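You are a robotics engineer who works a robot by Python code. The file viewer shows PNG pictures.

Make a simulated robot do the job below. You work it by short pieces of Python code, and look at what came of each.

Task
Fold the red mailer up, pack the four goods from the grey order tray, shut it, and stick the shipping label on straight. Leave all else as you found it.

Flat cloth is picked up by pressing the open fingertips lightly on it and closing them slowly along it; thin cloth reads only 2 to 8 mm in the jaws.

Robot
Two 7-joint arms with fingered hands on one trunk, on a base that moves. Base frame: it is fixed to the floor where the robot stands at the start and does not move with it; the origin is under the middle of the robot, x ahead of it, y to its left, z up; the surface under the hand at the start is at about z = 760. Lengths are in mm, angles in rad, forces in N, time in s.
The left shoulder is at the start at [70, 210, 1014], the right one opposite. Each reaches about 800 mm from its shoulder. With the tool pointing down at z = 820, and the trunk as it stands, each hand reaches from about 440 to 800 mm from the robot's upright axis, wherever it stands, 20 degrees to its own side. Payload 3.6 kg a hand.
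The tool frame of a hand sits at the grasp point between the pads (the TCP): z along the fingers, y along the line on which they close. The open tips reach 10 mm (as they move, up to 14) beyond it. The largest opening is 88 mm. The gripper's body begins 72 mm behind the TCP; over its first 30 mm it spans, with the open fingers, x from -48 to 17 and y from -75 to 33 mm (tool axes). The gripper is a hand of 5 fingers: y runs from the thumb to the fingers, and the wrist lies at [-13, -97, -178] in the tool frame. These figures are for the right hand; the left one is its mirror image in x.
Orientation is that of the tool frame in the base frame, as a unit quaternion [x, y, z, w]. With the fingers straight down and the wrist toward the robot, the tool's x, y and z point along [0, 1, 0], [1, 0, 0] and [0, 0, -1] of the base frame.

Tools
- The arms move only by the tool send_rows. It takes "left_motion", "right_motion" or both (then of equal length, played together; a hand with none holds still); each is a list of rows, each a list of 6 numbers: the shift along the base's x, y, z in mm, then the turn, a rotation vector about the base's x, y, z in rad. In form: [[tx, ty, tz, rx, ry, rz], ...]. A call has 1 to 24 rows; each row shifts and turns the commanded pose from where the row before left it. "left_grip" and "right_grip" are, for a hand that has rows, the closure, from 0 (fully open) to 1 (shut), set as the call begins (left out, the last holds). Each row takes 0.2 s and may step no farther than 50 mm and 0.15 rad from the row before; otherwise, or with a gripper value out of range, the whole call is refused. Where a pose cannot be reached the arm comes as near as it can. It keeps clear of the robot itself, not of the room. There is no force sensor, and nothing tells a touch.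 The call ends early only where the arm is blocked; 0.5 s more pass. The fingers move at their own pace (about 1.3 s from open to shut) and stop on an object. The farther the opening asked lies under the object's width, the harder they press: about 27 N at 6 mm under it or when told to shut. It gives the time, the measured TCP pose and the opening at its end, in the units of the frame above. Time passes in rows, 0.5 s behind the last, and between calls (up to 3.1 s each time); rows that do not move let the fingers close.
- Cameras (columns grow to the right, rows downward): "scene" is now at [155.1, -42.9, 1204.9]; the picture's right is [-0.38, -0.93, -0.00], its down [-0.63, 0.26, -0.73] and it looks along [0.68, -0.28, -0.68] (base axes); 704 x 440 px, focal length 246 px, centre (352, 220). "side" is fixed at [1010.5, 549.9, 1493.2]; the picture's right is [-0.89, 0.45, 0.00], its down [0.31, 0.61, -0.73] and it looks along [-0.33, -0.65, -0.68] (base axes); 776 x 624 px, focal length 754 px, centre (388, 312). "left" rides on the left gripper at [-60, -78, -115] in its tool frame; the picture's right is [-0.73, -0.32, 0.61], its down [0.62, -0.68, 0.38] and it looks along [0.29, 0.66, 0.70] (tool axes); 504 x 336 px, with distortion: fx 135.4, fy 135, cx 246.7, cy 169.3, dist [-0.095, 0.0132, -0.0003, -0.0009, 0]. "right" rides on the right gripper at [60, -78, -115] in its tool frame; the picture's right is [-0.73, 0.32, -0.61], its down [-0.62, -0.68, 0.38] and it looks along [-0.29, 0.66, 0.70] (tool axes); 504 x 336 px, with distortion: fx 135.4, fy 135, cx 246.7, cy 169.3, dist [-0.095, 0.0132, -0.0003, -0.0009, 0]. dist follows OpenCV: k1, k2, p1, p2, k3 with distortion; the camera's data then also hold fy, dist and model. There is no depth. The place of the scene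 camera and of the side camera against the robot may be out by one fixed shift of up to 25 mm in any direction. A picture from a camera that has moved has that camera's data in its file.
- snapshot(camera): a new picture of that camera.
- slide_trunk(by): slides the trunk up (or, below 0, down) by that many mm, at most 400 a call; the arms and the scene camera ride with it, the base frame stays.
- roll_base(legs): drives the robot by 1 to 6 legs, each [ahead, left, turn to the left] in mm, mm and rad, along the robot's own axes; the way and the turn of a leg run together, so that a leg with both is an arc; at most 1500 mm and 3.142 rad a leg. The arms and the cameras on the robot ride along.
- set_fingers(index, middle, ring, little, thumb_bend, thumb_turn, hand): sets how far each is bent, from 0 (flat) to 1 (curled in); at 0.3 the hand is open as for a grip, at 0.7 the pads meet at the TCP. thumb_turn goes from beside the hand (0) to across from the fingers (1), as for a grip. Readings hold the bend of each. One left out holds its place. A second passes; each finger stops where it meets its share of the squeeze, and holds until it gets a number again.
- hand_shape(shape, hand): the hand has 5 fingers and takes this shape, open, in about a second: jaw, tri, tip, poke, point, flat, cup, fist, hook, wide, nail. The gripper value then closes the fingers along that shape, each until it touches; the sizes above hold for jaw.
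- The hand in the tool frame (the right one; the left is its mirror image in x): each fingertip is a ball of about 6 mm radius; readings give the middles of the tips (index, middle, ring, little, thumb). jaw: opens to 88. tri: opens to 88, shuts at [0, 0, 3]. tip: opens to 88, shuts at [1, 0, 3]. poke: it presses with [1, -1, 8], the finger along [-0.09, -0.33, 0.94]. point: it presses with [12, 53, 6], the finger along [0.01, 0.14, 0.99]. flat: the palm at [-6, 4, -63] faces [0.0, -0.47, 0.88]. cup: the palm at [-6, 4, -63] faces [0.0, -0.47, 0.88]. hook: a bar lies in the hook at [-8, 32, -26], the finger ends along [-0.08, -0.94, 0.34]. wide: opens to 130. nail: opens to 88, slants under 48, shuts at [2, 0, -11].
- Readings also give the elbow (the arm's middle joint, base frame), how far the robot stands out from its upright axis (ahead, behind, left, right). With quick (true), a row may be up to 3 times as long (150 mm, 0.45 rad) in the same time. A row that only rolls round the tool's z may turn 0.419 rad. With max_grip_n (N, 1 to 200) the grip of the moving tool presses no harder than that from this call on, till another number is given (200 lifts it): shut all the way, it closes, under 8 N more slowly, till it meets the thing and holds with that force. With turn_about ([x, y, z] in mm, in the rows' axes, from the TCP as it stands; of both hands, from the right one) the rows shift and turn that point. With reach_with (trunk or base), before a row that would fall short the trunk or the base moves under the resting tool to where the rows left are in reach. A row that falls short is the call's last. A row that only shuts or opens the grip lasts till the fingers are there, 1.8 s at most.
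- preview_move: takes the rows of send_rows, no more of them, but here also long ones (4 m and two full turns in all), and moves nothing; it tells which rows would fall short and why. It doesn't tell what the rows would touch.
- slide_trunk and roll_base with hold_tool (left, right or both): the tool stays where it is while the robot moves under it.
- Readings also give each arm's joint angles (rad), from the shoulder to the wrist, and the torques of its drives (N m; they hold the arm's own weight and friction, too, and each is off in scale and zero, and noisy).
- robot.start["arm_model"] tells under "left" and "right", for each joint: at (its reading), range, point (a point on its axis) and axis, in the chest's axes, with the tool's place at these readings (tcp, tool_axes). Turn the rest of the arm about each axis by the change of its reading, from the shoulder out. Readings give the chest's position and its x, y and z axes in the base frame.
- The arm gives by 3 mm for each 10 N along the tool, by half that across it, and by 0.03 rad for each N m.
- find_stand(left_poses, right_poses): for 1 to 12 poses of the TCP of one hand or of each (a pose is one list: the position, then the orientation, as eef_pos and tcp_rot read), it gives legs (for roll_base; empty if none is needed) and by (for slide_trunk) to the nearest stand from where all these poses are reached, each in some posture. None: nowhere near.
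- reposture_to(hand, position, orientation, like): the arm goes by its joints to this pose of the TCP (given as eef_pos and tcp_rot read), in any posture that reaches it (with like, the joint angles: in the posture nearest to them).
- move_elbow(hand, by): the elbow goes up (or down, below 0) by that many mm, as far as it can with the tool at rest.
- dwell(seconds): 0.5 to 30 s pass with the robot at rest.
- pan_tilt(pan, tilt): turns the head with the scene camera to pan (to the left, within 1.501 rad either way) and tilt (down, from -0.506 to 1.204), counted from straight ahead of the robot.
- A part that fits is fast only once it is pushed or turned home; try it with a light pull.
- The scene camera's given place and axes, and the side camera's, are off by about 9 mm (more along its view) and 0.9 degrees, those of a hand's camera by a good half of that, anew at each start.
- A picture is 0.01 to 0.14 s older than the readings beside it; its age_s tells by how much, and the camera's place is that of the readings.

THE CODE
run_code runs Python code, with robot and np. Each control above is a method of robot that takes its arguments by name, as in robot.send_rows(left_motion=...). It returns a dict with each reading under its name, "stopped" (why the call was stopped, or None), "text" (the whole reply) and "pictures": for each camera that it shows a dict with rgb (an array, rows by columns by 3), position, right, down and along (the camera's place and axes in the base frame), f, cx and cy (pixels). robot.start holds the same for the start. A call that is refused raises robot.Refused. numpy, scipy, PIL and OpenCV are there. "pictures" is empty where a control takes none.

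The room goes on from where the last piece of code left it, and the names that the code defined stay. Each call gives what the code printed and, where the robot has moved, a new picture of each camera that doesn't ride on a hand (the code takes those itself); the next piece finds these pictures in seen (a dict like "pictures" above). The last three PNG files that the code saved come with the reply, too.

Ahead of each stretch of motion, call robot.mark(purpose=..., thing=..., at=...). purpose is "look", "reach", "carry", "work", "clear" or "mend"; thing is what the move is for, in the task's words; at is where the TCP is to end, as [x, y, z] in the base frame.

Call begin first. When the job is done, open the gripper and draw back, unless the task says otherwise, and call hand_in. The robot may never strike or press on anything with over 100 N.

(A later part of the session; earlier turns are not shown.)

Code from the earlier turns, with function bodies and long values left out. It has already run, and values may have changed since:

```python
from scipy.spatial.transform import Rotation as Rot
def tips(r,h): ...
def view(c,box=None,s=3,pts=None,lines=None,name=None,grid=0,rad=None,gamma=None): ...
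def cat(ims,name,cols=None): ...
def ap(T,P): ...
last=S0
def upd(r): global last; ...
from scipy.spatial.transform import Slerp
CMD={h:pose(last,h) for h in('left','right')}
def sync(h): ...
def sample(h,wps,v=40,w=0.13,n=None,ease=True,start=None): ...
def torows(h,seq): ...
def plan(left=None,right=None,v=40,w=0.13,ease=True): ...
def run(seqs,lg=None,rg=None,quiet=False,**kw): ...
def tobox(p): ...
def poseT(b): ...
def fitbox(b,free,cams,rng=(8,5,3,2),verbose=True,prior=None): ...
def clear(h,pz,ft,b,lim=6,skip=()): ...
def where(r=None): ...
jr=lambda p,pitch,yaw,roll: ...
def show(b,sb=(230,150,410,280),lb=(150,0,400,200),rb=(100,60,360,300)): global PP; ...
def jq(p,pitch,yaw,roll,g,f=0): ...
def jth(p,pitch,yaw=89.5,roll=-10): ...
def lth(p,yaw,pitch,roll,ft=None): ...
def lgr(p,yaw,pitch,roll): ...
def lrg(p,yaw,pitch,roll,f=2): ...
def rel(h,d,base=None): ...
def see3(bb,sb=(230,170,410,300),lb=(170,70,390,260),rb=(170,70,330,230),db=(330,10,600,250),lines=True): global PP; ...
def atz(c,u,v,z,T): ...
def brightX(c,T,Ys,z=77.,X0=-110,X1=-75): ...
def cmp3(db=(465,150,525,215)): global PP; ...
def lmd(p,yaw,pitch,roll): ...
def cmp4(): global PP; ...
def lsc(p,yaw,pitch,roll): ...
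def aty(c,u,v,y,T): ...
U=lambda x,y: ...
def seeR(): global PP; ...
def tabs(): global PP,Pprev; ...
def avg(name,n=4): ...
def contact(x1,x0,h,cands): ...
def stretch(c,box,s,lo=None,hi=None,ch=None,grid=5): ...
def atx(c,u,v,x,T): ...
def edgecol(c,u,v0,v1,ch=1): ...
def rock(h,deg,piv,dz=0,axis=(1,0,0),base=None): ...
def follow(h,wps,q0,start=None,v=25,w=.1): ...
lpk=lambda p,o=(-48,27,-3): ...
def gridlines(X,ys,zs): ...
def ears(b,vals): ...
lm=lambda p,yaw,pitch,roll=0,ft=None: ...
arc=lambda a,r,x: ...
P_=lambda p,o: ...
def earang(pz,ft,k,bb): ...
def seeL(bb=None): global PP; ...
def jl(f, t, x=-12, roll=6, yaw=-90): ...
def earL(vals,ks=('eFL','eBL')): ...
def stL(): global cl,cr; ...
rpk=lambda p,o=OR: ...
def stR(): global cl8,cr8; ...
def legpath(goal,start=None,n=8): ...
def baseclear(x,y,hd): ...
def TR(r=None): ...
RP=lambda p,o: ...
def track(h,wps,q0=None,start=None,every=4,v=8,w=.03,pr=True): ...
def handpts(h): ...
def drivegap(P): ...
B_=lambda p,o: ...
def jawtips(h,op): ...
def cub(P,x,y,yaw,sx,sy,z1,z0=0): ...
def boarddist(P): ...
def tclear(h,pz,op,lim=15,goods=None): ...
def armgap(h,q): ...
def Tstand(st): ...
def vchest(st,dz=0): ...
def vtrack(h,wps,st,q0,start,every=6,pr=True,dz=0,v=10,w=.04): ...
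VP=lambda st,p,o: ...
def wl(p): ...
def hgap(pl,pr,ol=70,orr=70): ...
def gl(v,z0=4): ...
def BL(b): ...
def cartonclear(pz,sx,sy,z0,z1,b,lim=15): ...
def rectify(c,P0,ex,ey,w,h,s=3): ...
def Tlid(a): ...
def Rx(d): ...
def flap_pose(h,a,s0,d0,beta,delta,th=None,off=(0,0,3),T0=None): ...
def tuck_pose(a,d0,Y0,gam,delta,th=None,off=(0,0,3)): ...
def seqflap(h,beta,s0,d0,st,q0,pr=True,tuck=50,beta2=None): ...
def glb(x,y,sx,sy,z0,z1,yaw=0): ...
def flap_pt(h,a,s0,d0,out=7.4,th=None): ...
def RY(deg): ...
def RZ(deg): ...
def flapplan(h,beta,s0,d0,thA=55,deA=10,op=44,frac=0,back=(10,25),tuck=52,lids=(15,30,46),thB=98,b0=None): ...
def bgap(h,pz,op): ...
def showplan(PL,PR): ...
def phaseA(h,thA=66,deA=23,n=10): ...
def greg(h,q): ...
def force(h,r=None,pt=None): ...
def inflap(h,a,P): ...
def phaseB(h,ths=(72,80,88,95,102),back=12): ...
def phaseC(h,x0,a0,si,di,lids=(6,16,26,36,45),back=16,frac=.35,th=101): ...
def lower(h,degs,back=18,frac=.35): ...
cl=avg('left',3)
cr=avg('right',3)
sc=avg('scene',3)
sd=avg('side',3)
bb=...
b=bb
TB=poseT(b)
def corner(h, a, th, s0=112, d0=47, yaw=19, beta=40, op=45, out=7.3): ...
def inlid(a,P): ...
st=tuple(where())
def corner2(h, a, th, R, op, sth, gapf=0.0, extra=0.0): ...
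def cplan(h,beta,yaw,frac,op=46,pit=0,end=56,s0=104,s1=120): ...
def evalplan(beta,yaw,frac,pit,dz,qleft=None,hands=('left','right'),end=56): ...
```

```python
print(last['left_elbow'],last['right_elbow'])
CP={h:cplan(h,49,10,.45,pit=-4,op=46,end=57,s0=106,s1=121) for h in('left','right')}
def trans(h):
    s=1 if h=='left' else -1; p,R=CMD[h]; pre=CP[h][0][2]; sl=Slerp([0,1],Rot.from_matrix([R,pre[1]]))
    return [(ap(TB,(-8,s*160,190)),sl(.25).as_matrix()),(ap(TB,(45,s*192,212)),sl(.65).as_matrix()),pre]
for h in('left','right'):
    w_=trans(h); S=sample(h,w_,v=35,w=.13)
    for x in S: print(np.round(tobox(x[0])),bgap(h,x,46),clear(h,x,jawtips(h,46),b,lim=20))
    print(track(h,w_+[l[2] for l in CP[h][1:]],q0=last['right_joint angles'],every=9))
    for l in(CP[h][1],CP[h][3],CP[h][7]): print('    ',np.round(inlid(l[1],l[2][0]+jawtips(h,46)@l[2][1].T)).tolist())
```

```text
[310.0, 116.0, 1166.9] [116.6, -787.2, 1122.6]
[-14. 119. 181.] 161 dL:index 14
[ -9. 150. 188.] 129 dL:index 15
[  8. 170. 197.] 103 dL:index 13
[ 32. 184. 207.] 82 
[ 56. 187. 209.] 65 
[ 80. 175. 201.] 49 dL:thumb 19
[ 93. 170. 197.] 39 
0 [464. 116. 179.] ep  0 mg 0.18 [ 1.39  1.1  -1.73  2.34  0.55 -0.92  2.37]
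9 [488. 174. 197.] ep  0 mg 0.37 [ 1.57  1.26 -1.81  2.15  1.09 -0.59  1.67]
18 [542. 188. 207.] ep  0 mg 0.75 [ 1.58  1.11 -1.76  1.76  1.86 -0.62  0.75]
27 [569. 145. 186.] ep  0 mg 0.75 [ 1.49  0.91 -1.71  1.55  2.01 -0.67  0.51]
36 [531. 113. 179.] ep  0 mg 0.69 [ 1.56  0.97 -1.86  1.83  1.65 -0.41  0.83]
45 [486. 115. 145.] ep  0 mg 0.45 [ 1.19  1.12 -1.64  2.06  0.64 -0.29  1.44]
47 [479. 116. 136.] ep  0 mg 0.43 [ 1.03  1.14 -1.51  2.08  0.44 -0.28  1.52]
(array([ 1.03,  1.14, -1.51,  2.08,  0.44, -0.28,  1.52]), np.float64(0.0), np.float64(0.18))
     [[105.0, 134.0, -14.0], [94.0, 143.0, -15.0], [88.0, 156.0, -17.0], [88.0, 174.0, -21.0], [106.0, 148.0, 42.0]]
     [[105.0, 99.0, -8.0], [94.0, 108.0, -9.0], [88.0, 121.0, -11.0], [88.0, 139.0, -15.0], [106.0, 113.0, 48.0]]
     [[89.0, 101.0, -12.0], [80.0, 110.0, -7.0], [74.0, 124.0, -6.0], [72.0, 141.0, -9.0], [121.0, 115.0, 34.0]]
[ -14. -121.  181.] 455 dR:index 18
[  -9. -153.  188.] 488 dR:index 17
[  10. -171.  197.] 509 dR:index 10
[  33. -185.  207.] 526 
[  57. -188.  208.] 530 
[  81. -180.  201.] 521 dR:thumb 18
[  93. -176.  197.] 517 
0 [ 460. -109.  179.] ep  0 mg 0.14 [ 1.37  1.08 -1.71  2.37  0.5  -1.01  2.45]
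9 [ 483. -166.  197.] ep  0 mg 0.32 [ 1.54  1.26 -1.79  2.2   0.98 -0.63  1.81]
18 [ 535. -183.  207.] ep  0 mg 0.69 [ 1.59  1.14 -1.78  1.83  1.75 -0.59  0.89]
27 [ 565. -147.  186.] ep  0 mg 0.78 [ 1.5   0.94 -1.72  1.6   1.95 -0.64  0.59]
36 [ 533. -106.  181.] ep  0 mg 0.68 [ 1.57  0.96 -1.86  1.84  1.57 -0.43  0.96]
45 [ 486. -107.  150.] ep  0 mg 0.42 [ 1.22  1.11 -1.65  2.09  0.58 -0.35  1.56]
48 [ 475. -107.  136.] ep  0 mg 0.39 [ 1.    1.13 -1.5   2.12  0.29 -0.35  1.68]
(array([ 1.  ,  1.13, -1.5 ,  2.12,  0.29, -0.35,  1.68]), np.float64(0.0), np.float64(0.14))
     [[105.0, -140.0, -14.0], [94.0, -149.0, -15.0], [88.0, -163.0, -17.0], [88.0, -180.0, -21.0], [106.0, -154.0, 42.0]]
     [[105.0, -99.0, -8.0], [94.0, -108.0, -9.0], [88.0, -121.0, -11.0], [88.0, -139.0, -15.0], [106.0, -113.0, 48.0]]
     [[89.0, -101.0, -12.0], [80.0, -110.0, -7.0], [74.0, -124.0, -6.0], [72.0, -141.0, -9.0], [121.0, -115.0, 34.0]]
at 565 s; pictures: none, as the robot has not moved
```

```python
def cplan2(h,beta=49,yaw=10,frac=.55,op=46,pit=-3,end=57,s0=121,s1=114):
    k='dL' if h=='left' else 'dR'; R0=RY(pit)@corner(h,b,100,yaw=yaw,beta=beta)[1]; L=[('pre',b,corner2(h,b,b[k],R0,op,s0+6,8,24),op)]
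    for f,g in((0,7),(.33,4),(.66,2.2),(1,1.5)): th=b[k]+(102-b[k])*f; aa=dict(b,dL=th,dR=th); L.append(('B',aa,corner2(h,aa,th,R0,op,s0,g),op))
    for f in(.04,.12,.21,.3,.39,.48,.57,.66,.75,.84,.93,1):
        d=(end-b['lid'])*f; aa=dict(b,dL=101,dR=101,lid=b['lid']+d); L.append(('C',aa,corner2(h,aa,101,RY(d*frac)@R0,op,s0+(s1-s0)*f),op))
    return L
CP={h:cplan2(h) for h in('left','right')}
for h in('left','right'):
    w_=trans(h); S=sample(h,w_,v=35,w=.13); print(h,[(bgap(h,x,46),clear(h,x,jawtips(h,46),b,lim=12)) for x in S])
    print(track(h,w_+[l[2] for l in CP[h][1:]],q0=last['right_joint angles'],every=9))
    for l in CP[h][1::3]: print('    ',clear(h,l[2],jawtips(h,46),l[1],lim=12),np.round(inlid(l[1],l[2][0]+jawtips(h,46)@l[2][1].T)).tolist())
```

```text
left [(161, ''), (129, ''), (103, ''), (82, ''), (66, ''), (55, ''), (47, '')]
0 [464. 116. 179.] ep  0 mg 0.18 [ 1.39  1.1  -1.73  2.34  0.55 -0.92  2.37]
9 [488. 174. 197.] ep  0 mg 0.37 [ 1.56  1.26 -1.82  2.15  1.08 -0.58  1.67]
18 [543. 186. 210.] ep  0 mg 0.75 [ 1.58  1.11 -1.77  1.76  1.85 -0.61  0.75]
27 [570. 140. 201.] ep  0 mg 0.75 [ 1.53  0.91 -1.71  1.57  1.99 -0.67  0.55]
36 [532. 112. 190.] ep  0 mg 0.66 [ 1.58  0.98 -1.86  1.85  1.61 -0.4   0.87]
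45 [492. 113. 155.] ep  0 mg 0.45 [ 1.19  1.12 -1.62  2.06  0.61 -0.29  1.45]
50 [480. 114. 131.] ep  0 mg 0.43 [ 0.8   1.12 -1.31  2.08  0.16 -0.26  1.62]
(array([ 0.8 ,  1.12, -1.31,  2.08,  0.16, -0.26,  1.62]), np.float64(0.0), np.float64(0.18))
     dL:thumb -1 [[121.0, 134.0, -14.0], [110.0, 143.0, -16.0], [104.0, 156.0, -18.0], [105.0, 174.0, -22.0], [121.0, 148.0, 42.0]]
     lid:index 1 | tuck:index 9 | dL:thumb -1 [[121.0, 97.0, -9.0], [110.0, 106.0, -10.0], [104.0, 120.0, -12.0], [105.0, 137.0, -16.0], [121.0, 111.0, 48.0]]
     lid:index -0 | tuck:index 11 | dL:thumb -1 [[114.0, 98.0, -7.0], [103.0, 107.0, -8.0], [97.0, 120.0, -9.0], [97.0, 138.0, -13.0], [120.0, 112.0, 49.0]]
     lid:middle -0 | dL:thumb -1 [[105.0, 98.0, -9.0], [94.0, 108.0, -7.0], [88.0, 121.0, -8.0], [87.0, 138.0, -12.0], [118.0, 112.0, 46.0]]
     lid:middle -0 | dL:thumb -1 [[96.0, 99.0, -10.0], [86.0, 108.0, -7.0], [79.0, 121.0, -7.0], [78.0, 139.0, -11.0], [116.0, 113.0, 43.0]]
     lid:middle -0 | dL:thumb -1 [[88.0, 99.0, -11.0], [78.0, 109.0, -7.0], [72.0, 122.0, -6.0], [71.0, 139.0, -10.0], [114.0, 114.0, 39.0]]
right [(455, ''), (488, ''), (509, 'dR:index 10'), (526, ''), (529, ''), (519, ''), (515, '')]
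0 [ 460. -109.  179.] ep  0 mg 0.14 [ 1.37  1.08 -1.71  2.37  0.5  -1.01  2.45]
9 [ 483. -166.  197.] ep  0 mg 0.32 [ 1.54  1.26 -1.79  2.2   0.97 -0.63  1.81]
18 [ 536. -183.  210.] ep  0 mg 0.68 [ 1.59  1.14 -1.78  1.83  1.75 -0.58  0.89]
27 [ 566. -142.  201.] ep  0 mg 0.78 [ 1.53  0.94 -1.72  1.62  1.93 -0.64  0.62]
36 [ 533. -105.  193.] ep  0 mg 0.65 [ 1.6   0.97 -1.86  1.86  1.53 -0.42  1.  ]
45 [ 492. -105.  160.] ep  0 mg 0.42 [ 1.22  1.11 -1.63  2.09  0.55 -0.36  1.57]
51 [ 476. -106.  131.] ep  0 mg 0.39 [ 0.8   1.12 -1.34  2.12  0.   -0.34  1.78]
(array([ 0.8 ,  1.12, -1.34,  2.12,  0.  , -0.34,  1.78]), np.float64(0.0), np.float64(0.14))
     dR:thumb -1 [[121.0, -140.0, -14.0], [110.0, -149.0, -16.0], [104.0, -163.0, -18.0], [105.0, -180.0, -22.0], [121.0, -154.0, 42.0]]
     lid:index 1 | tuck:index 9 | dR:thumb -1 [[121.0, -97.0, -9.0], [110.0, -106.0, -10.0], [104.0, -120.0, -12.0], [105.0, -137.0, -16.0], [121.0, -111.0, 48.0]]
     lid:index -0 | tuck:index 11 | dR:thumb -1 [[114.0, -98.0, -7.0], [103.0, -107.0, -8.0], [97.0, -120.0, -9.0], [97.0, -138.0, -13.0], [120.0, -112.0, 49.0]]
     lid:middle -0 | dR:thumb -1 [[105.0, -98.0, -9.0], [94.0, -108.0, -7.0], [88.0, -121.0, -8.0], [87.0, -138.0, -12.0], [118.0, -112.0, 46.0]]
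     lid:middle -0 | dR:thumb -1 [[96.0, -99.0, -10.0], [86.0, -108.0, -7.0], [79.0, -121.0, -7.0], [78.0, -139.0, -11.0], [116.0, -113.0, 43.0]]
     lid:middle -0 | dR:thumb -1 [[88.0, -99.0, -11.0], [78.0, -109.0, -7.0], [72.0, -122.0, -6.0], [71.0, -139.0, -10.0], [114.0, -114.0, 39.0]]
at 565 s; pictures: none, as the robot has not moved
```

```python
CP={h:cplan2(h,yaw=14) for h in('left','right')}
robot.mark(purpose='mend',thing='lid of the red mailer: new grip after the fingers slid off the dust flaps',at=wl(CP['right'][4][2][0]))
upd(robot.move_elbow(hand='left',by=-42)); sync('left'); sync('right'); print(last['left_joint angles'],last['left_elbow'])
sq=plan(trans('left'),trans('right'),v=35,w=.12)
for h in sq: sq[h]+=[l[2] for l in CP[h][1:5]]
print([(bgap('left',x,46),clear('left',x,jawtips('left',46),b,lim=8)) for x in sq['left'][:-3]]); print(robot.preview_move(left_motion=torows('left',sq['left']),right_motion=torows('right',sq['right']))['text'][:40])
r=run(sq,lg=1-46/88,rg=1-46/88); print(force('left'),force('right'))
cl=avg('left',3); cr=avg('right',3); sc=avg('scene',3); sd=avg('side',3); bb=dict(b,dL=100,dR=100)
bb=fitbox(bb,['x','y','yaw','B','lid','tuck'],[sc,sd,cl,cr],prior={'x':8,'y':5,'yaw':2,'B':3,'lid':8,'tuck':4})
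for h in('left','right'): print(h,np.round(inlid(bb,tips(last,h))).tolist())
cat([view(cl,(130,70,400,300),s=3,lines=BL(bb)),view(cr,(110,70,380,300),s=3,lines=BL(bb))],'a.png'); cat([view(sc,(250,110,450,300),s=4),view(sd,(350,0,550,270),s=2.8)],'b.png')
```

```text
[1.415, 1.075, -1.759, 2.361, 0.51, -0.97, 2.436] [298.4, 121.9, 1131.9]
[(162, ''), (131, ''), (107, ''), (89, ''), (71, ''), (59, ''), (47, ''), (42, ''), (51, 'dL:thumb -1')]
every row is in reach
left fingertips at
left tcp(box) [ 87.63 107.4  204.09] err [0.13 1.53 2.57] rot err [-0.    0.01  0.  ] open 47.7 q [1.567, 0.853, -1.751, 1.569, 2.061, -0.667, 0.501] tau [13.39, -0.94, 7.18, 0.9, 0.39, 0.46, 0.01]
right tcp(box) [  87.58 -107.09  200.49] err [ 0.08 -1.22 -1.03] rot err [-0. -0. -0.] open 45.8 q [1.566, 0.873, -1.751, 1.634, 1.951, -0.621, 0.632] tau [11.66, 0.6, 5.92, 0.26, 0.17, 0.91, 0.18]
[-0.2  1.7  1. ] [-1.4 -3.2  1.2]
n [117, 75, 187, 108] med 0.73 {'x': (-30.3, 0.4), 'y': (8.3, 0.3), 'yaw': (-4.5, 0.2), 'B': (85.3, 0.6), 'lid': (-2.3, 0.9), 'tuck': (52.0, 0.7)}
left [[122.0, 97.0, -10.0], [113.0, 107.0, -11.0], [106.0, 119.0, -14.0], [105.0, 135.0, -20.0], [123.0, 115.0, 46.0]]
right [[120.0, -93.0, -11.0], [110.0, -103.0, -13.0], [104.0, -115.0, -16.0], [102.0, -130.0, -22.0], [120.0, -112.0, 45.0]]
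at 569 s; pictures: scene, side, a.png, b.png
```

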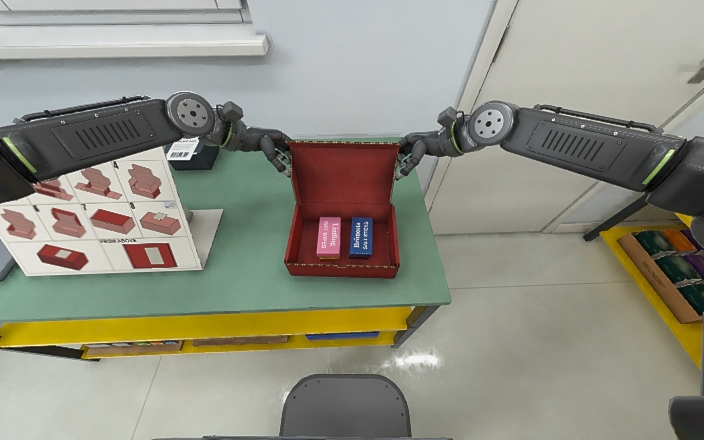

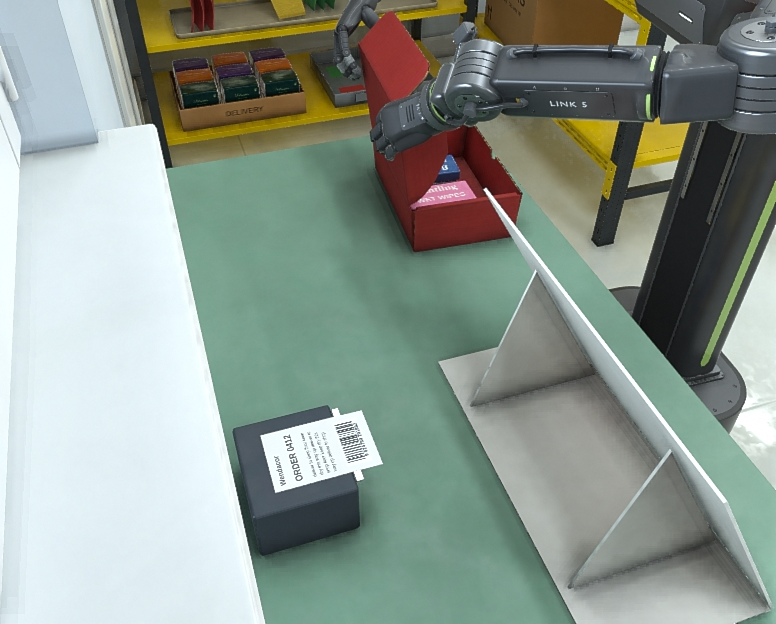

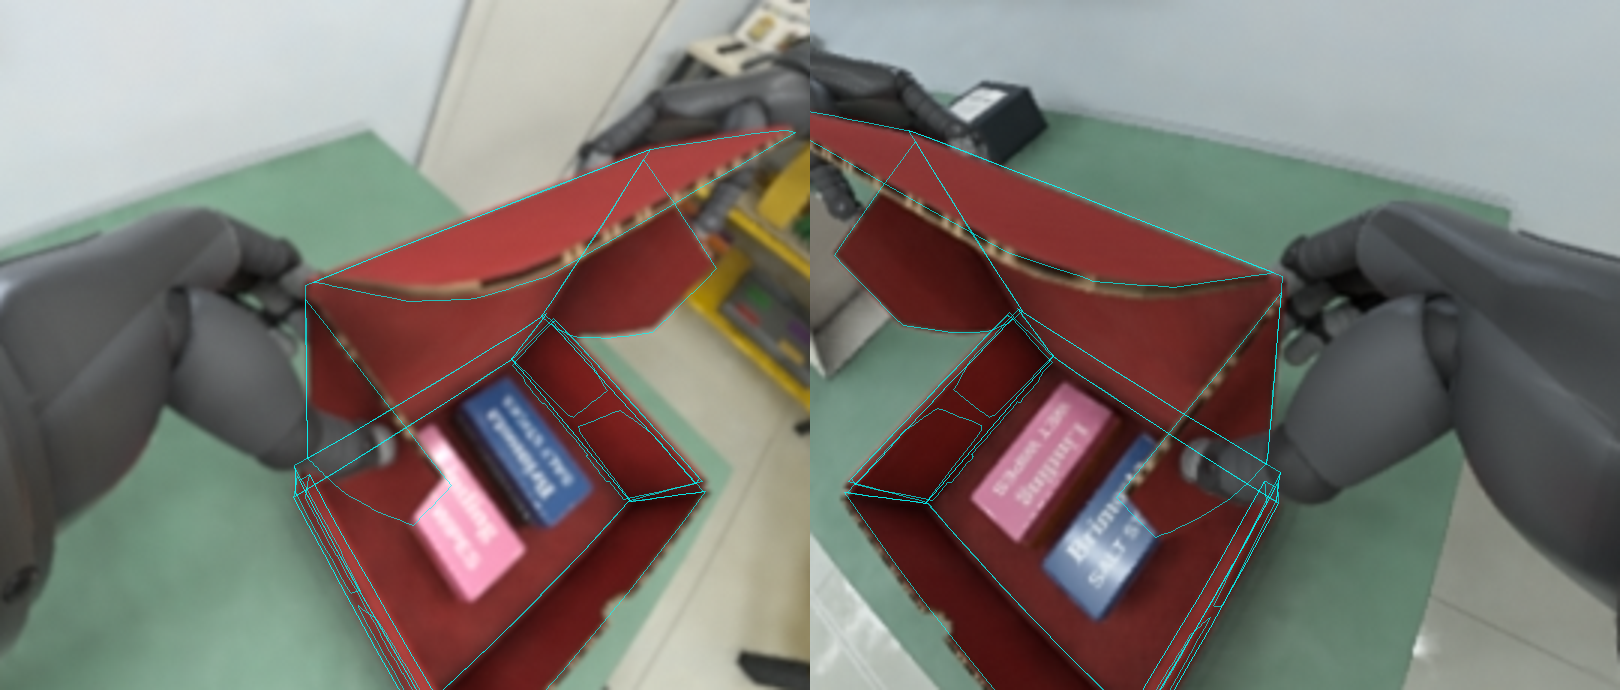

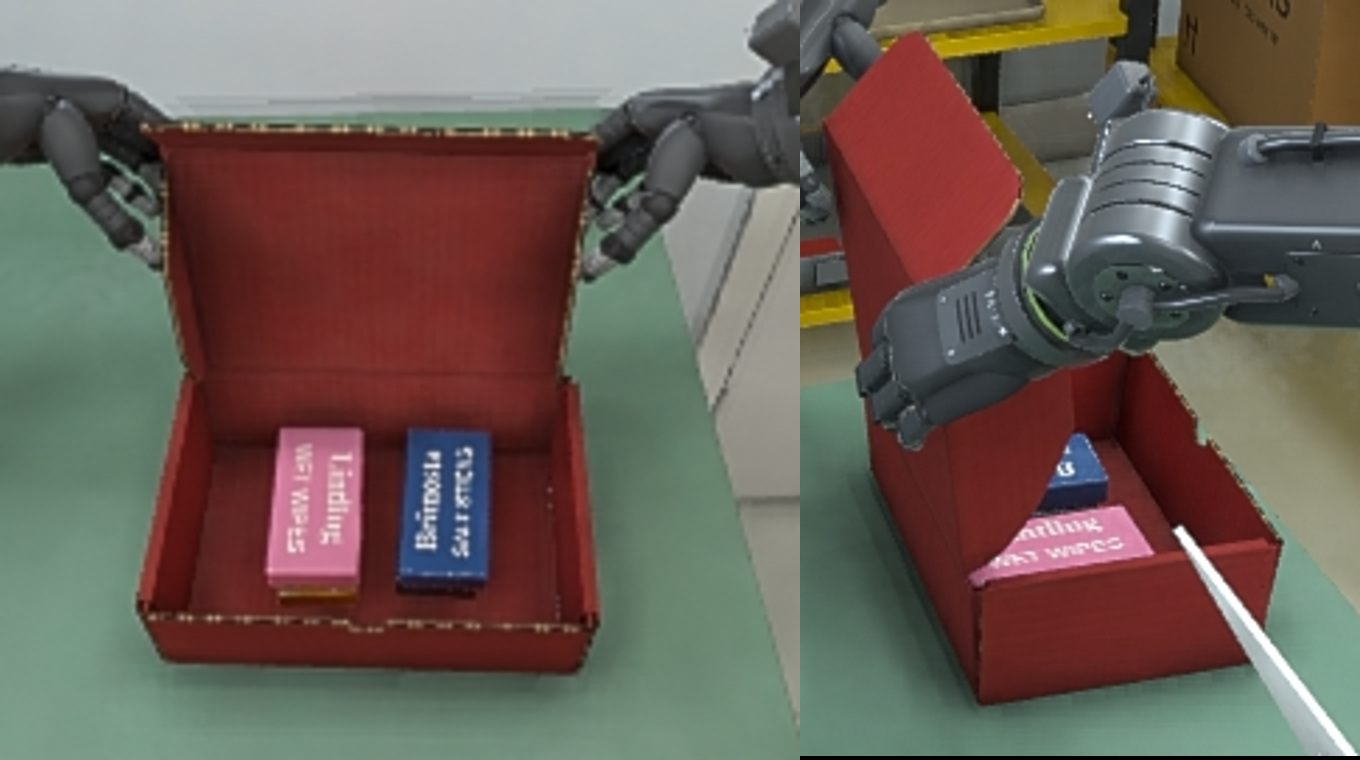

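```python
robot.mark(purpose='work',thing='lid of the red mailer: lower it with the dust flaps inside',at=wl(CP['right'][-1][2][0]))
r=run({h:[l[2] for l in CP[h][5:11]] for h in CP}); print(force('left'),force('right'))
cl=avg('left',3); cr=avg('right',3); sc=avg('scene',3); sd=avg('side',3); bb=dict(CP['right'][10][1]); bb['lid']-=4; bb['B']+=2
bb=fitbox(bb,['x','y','yaw','B','lid','tuck'],[sc,sd,cl,cr],rng=(12,8,5,3,2),prior={'x':15,'y':5,'yaw':2,'B':3,'lid':12,'tuck':4})
for h in('left','right'): print(h,np.round(inlid(bb,tips(last,h))).tolist())
cat([view(cl,(130,70,400,300),s=3,lines=BL(bb)),view(cr,(110,70,380,300),s=3,lines=BL(bb))],'a.png'); cat([view(sc,(250,110,450,300),s=4),view(sd,(350,0,550,270),s=2.8)],'b.png')
```

```text
left tcp(box) [ 32.89 108.02 179.19] err [0.78 1.23 2.39] rot err [-0.01  0.01  0.  ] open 48.2 q [1.63, 1.035, -1.976, 1.948, 1.492, -0.253, 0.857] tau [10.31, -2.02, 6.43, 1.19, 0.19, 0.35, -0.1]
right tcp(box) [  32.87 -110.56  178.29] err [ 0.76 -3.77  1.49] rot err [-0.  0. -0.] open 46.8 q [1.593, 1.044, -1.934, 1.995, 1.189, -0.29, 1.162] tau [9.85, 0.36, 4.87, 1.09, 0.05, 0.73, -0.01]
[0.5 1.8 2.3] [ 1.8 -1.2  0.7]
n [102, 67, 142, 94] med 0.47 {'x': (-29.9, 0.3), 'y': (10.1, 0.3), 'yaw': (-4.7, 0.1), 'B': (90.6, 0.5), 'lid': (14.9, 0.7), 'tuck': (50.1, 0.4)}
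left [[104.0, 96.0, -6.0], [95.0, 106.0, -6.0], [88.0, 117.0, -8.0], [86.0, 133.0, -13.0], [113.0, 113.0, 52.0]]
right [[104.0, -98.0, -7.0], [94.0, -109.0, -8.0], [88.0, -120.0, -10.0], [85.0, -136.0, -16.0], [112.0, -117.0, 49.0]]
at 571 s; pictures: scene, side, a.png, b.png
```

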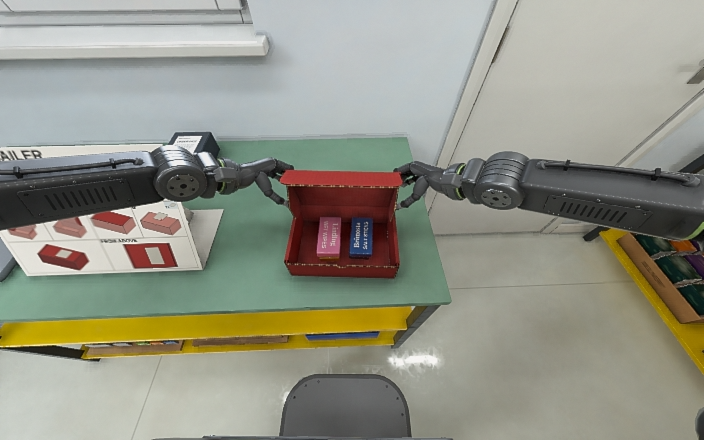

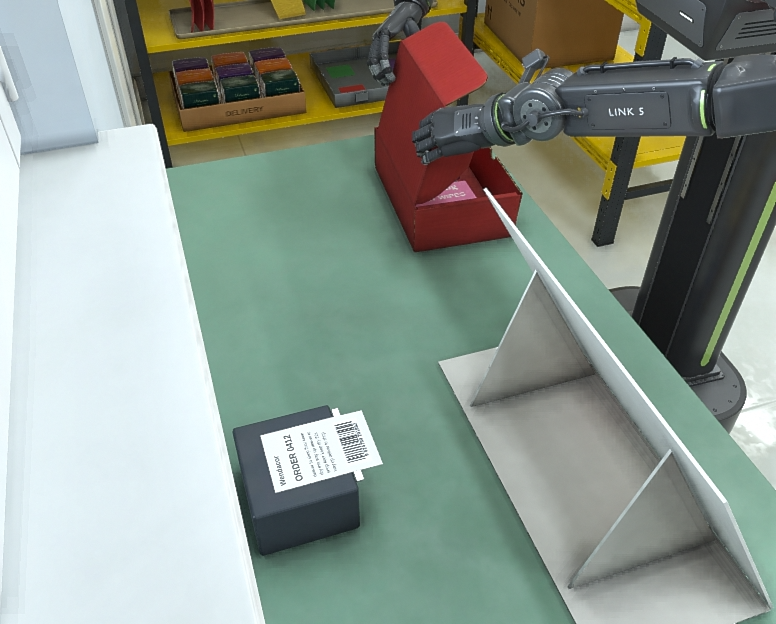

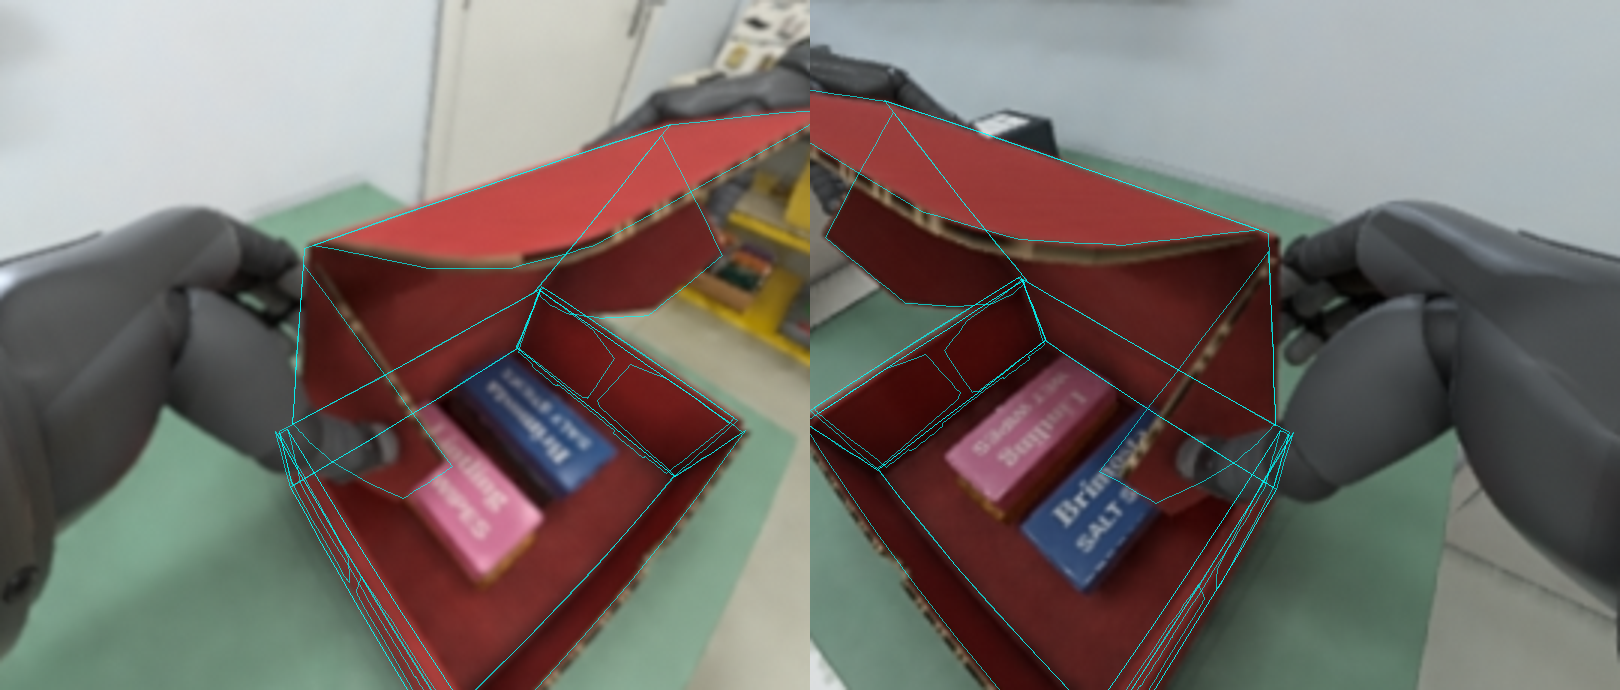

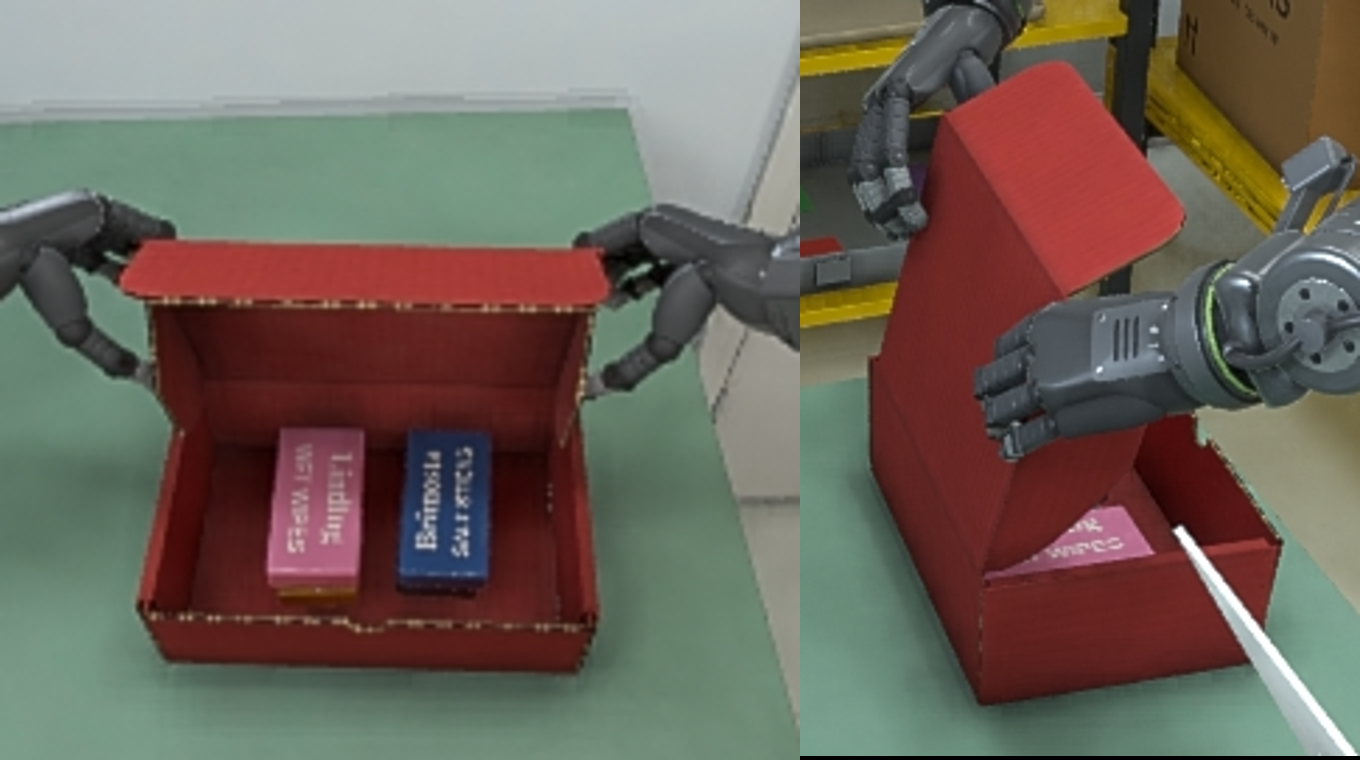

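```python
b=dict(bb,tuck=53); TB=poseT(b); CP2={}
for h in('left','right'):
    L=[]; R0=CMD[h][1]
    for f in(.1,.25,.4,.55,.7,.85,.95,1):
        d=(53-b['lid'])*f; aa=dict(b,dL=101,dR=101,lid=b['lid']+d); x=corner2(h,aa,101,RY(d*.55)@R0,47,112-2*f,gapf=-1,extra=-1 if h=='right' else 0); L.append(('C',aa,x,47))
    CP2[h]=L; print(h,np.round(torows(h,[l[2] for l in L]),2)[:2].tolist()); print(track(h,[l[2] for l in L],every=5,v=5,w=.02))
    for l in L[1::3]: print('    ',clear(h,l[2],jawtips(h,47),l[1],lim=14),np.round(inlid(l[1],l[2][0]+jawtips(h,46)@l[2][1].T)).tolist(),bgap(h,l[2],47))
print(robot.preview_move(**{h+'_motion':torows(h,[l[2] for l in CP2[h]]) for h in CP2})['text'][:200])
```

```text
left [[-4.68, 0.49, -3.1, -0.01, -0.04, 0.0], [-7.56, 1.97, -7.06, -0.01, -0.05, -0.0]]
0 [509. 110. 175.] ep  0 mg 0.55 [ 1.62  1.03 -1.98  1.96  1.37 -0.24  0.95]
5 [496. 110. 163.] ep  0 mg 0.48 [ 1.42  1.1  -1.81  2.03  0.95 -0.24  1.2 ]
10 [485. 111. 149.] ep  0 mg 0.44 [ 1.16  1.13 -1.6   2.07  0.62 -0.24  1.35]
15 [477. 112. 134.] ep  0 mg 0.42 [ 0.88  1.14 -1.38  2.09  0.34 -0.23  1.44]
18 [474. 112. 125.] ep  0 mg 0.43 [ 0.72  1.12 -1.24  2.09  0.19 -0.21  1.48]
(array([ 0.72,  1.12, -1.24,  2.09,  0.19, -0.21,  1.48]), np.float64(0.0), np.float64(0.42))
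     lid:middle -1 | tuck:palm 12 | dL:thumb -1 [[100.0, 94.0, -6.0], [89.0, 103.0, -6.0], [83.0, 116.0, -7.0], [82.0, 133.0, -13.0], [111.0, 112.0, 48.0]] 115
     lid:middle -1 | dL:thumb -1 [[91.0, 95.0, -8.0], [81.0, 104.0, -6.0], [74.0, 117.0, -7.0], [73.0, 134.0, -12.0], [110.0, 113.0, 44.0]] 122
     lid:middle -1 | dL:thumb -1 [[86.0, 95.0, -9.0], [76.0, 105.0, -6.0], [69.0, 118.0, -6.0], [67.0, 135.0, -11.0], [110.0, 113.0, 41.0]] 121
right [[-5.2, 3.16, -3.03, -0.01, -0.04, 0.0], [-7.74, 1.67, -7.09, -0.01, -0.05, -0.0]]
0 [ 505. -102.  175.] ep  0 mg 0.51 [ 1.55  1.05 -1.9   2.01  1.1  -0.29  1.22]
5 [ 491. -101.  163.] ep  0 mg 0.43 [ 1.34  1.1  -1.73  2.08  0.74 -0.31  1.41]
10 [ 480. -101.  149.] ep  0 mg 0.39 [ 1.11  1.13 -1.56  2.12  0.43 -0.32  1.54]
15 [ 472. -101.  134.] ep  0 mg 0.38 [ 0.88  1.13 -1.39  2.14  0.14 -0.31  1.63]
18 [ 469. -102.  125.] ep  0 mg 0.38 [ 0.73  1.12 -1.28  2.13 -0.02 -0.3   1.68]
(array([ 0.73,  1.12, -1.28,  2.13, -0.02, -0.3 ,  1.68]), np.float64(0.0), np.float64(0.38))
     lid:middle -1 | tuck:palm 11 | dR:thumb -2 [[100.0, -92.0, -6.0], [89.0, -102.0, -6.0], [83.0, -115.0, -8.0], [82.0, -132.0, -13.0], [111.0, -111.0, 48.0]] 437
     lid:middle -1 | dR:thumb -2 [[92.0, -93.0, -8.0], [81.0, -102.0, -6.0], [74.0, -115.0, -7.0], [73.0, -132.0, -12.0], [110.0, -112.0, 44.0]] 436
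     lid:middle -1 | dR:thumb -2 [[86.0, -94.0, -9.0], [76.0, -103.0, -6.0], [69.0, -116.0, -6.0], [67.0, -133.0, -11.0], [110.0, -112.0, 41.0]] 436
every row is in reach
left fingertips at the last pose, as now bent (base frame): [[477.0, -290.0, 899.0], [485.0, -281.0, 891.0], [493.0, -271.0, 885.0], [502.0, -257.0, 888.0], [432.0, -260.0, 870.0
at 571 s; pictures: scene, side
```

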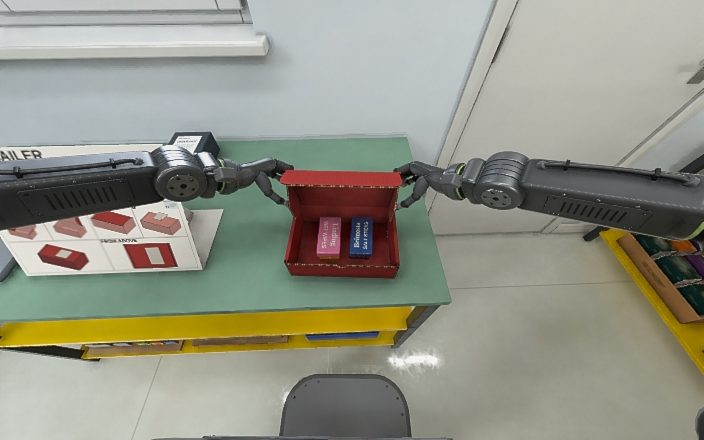

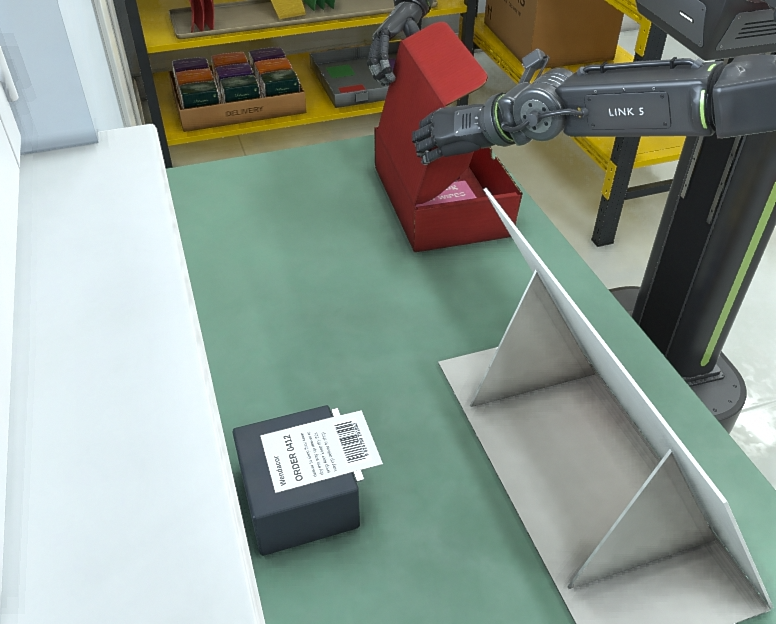

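```python
r=run({h:[l[2] for l in CP2[h]] for h in CP2}); print(force('left'),force('right'),r['left_elbow'])
cl=avg('left',3); cr=avg('right',3); sc=avg('scene',3); sd=avg('side',3); bb=dict(CP2['right'][-1][1]); bb['lid']-=1
bb=fitbox(bb,['x','y','yaw','B','lid','tuck'],[sc,sd,cl,cr],rng=(10,8,5,3,2),prior={'x':15,'y':5,'yaw':2,'B':3,'lid':12,'tuck':4})
for h in('left','right'): print(h,np.round(inlid(bb,tips(last,h))).tolist())
cat([view(cl,(130,70,400,300),s=3,lines=BL(bb)),view(cr,(110,70,380,300),s=3,lines=BL(bb))],'a.png'); cat([view(sc,(250,110,450,300),s=4),view(sd,(350,0,550,270),s=2.8)],'b.png')
```

```text
left tcp(box) [ -8.68 109.58 125.89] err [-1.38  1.97  0.84] rot err [0. 0. 0.] open 39.8 q [0.709, 1.133, -1.229, 2.087, 0.218, -0.202, 1.447] tau [7.67, 5.21, 6.2, 2.83, 0.04, 0.34, 0.0]
right tcp(box) [  -5.9  -108.95  126.69] err [ 1.41 -2.65  1.59] rot err [-0.01 -0.   -0.  ] open 34.1 q [0.728, 1.121, -1.271, 2.133, -0.005, -0.297, 1.667] tau [5.89, 5.75, 3.26, 2.14, 0.04, 0.4, 0.08]
[ 0.6 -0.2  0.3] [ 0.9 -1.1  3. ] [241.2, 147.8, 1047.1]
n [94, 84, 62, 50] med 0.4 {'x': (-31.5, 0.5), 'y': (8.4, 0.4), 'yaw': (-4.0, 0.1), 'B': (89.9, 0.4), 'lid': (54.7, 0.5), 'tuck': (50.3, 0.8)}
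left [[88.0, 99.0, -8.0], [78.0, 111.0, -5.0], [72.0, 122.0, -3.0], [70.0, 139.0, -4.0], [109.0, 118.0, 36.0]]
right [[90.0, -97.0, -5.0], [79.0, -106.0, -5.0], [73.0, -119.0, -4.0], [72.0, -136.0, -6.0], [106.0, -113.0, 32.0]]
at 573 s; pictures: scene, side, a.png, b.png
```

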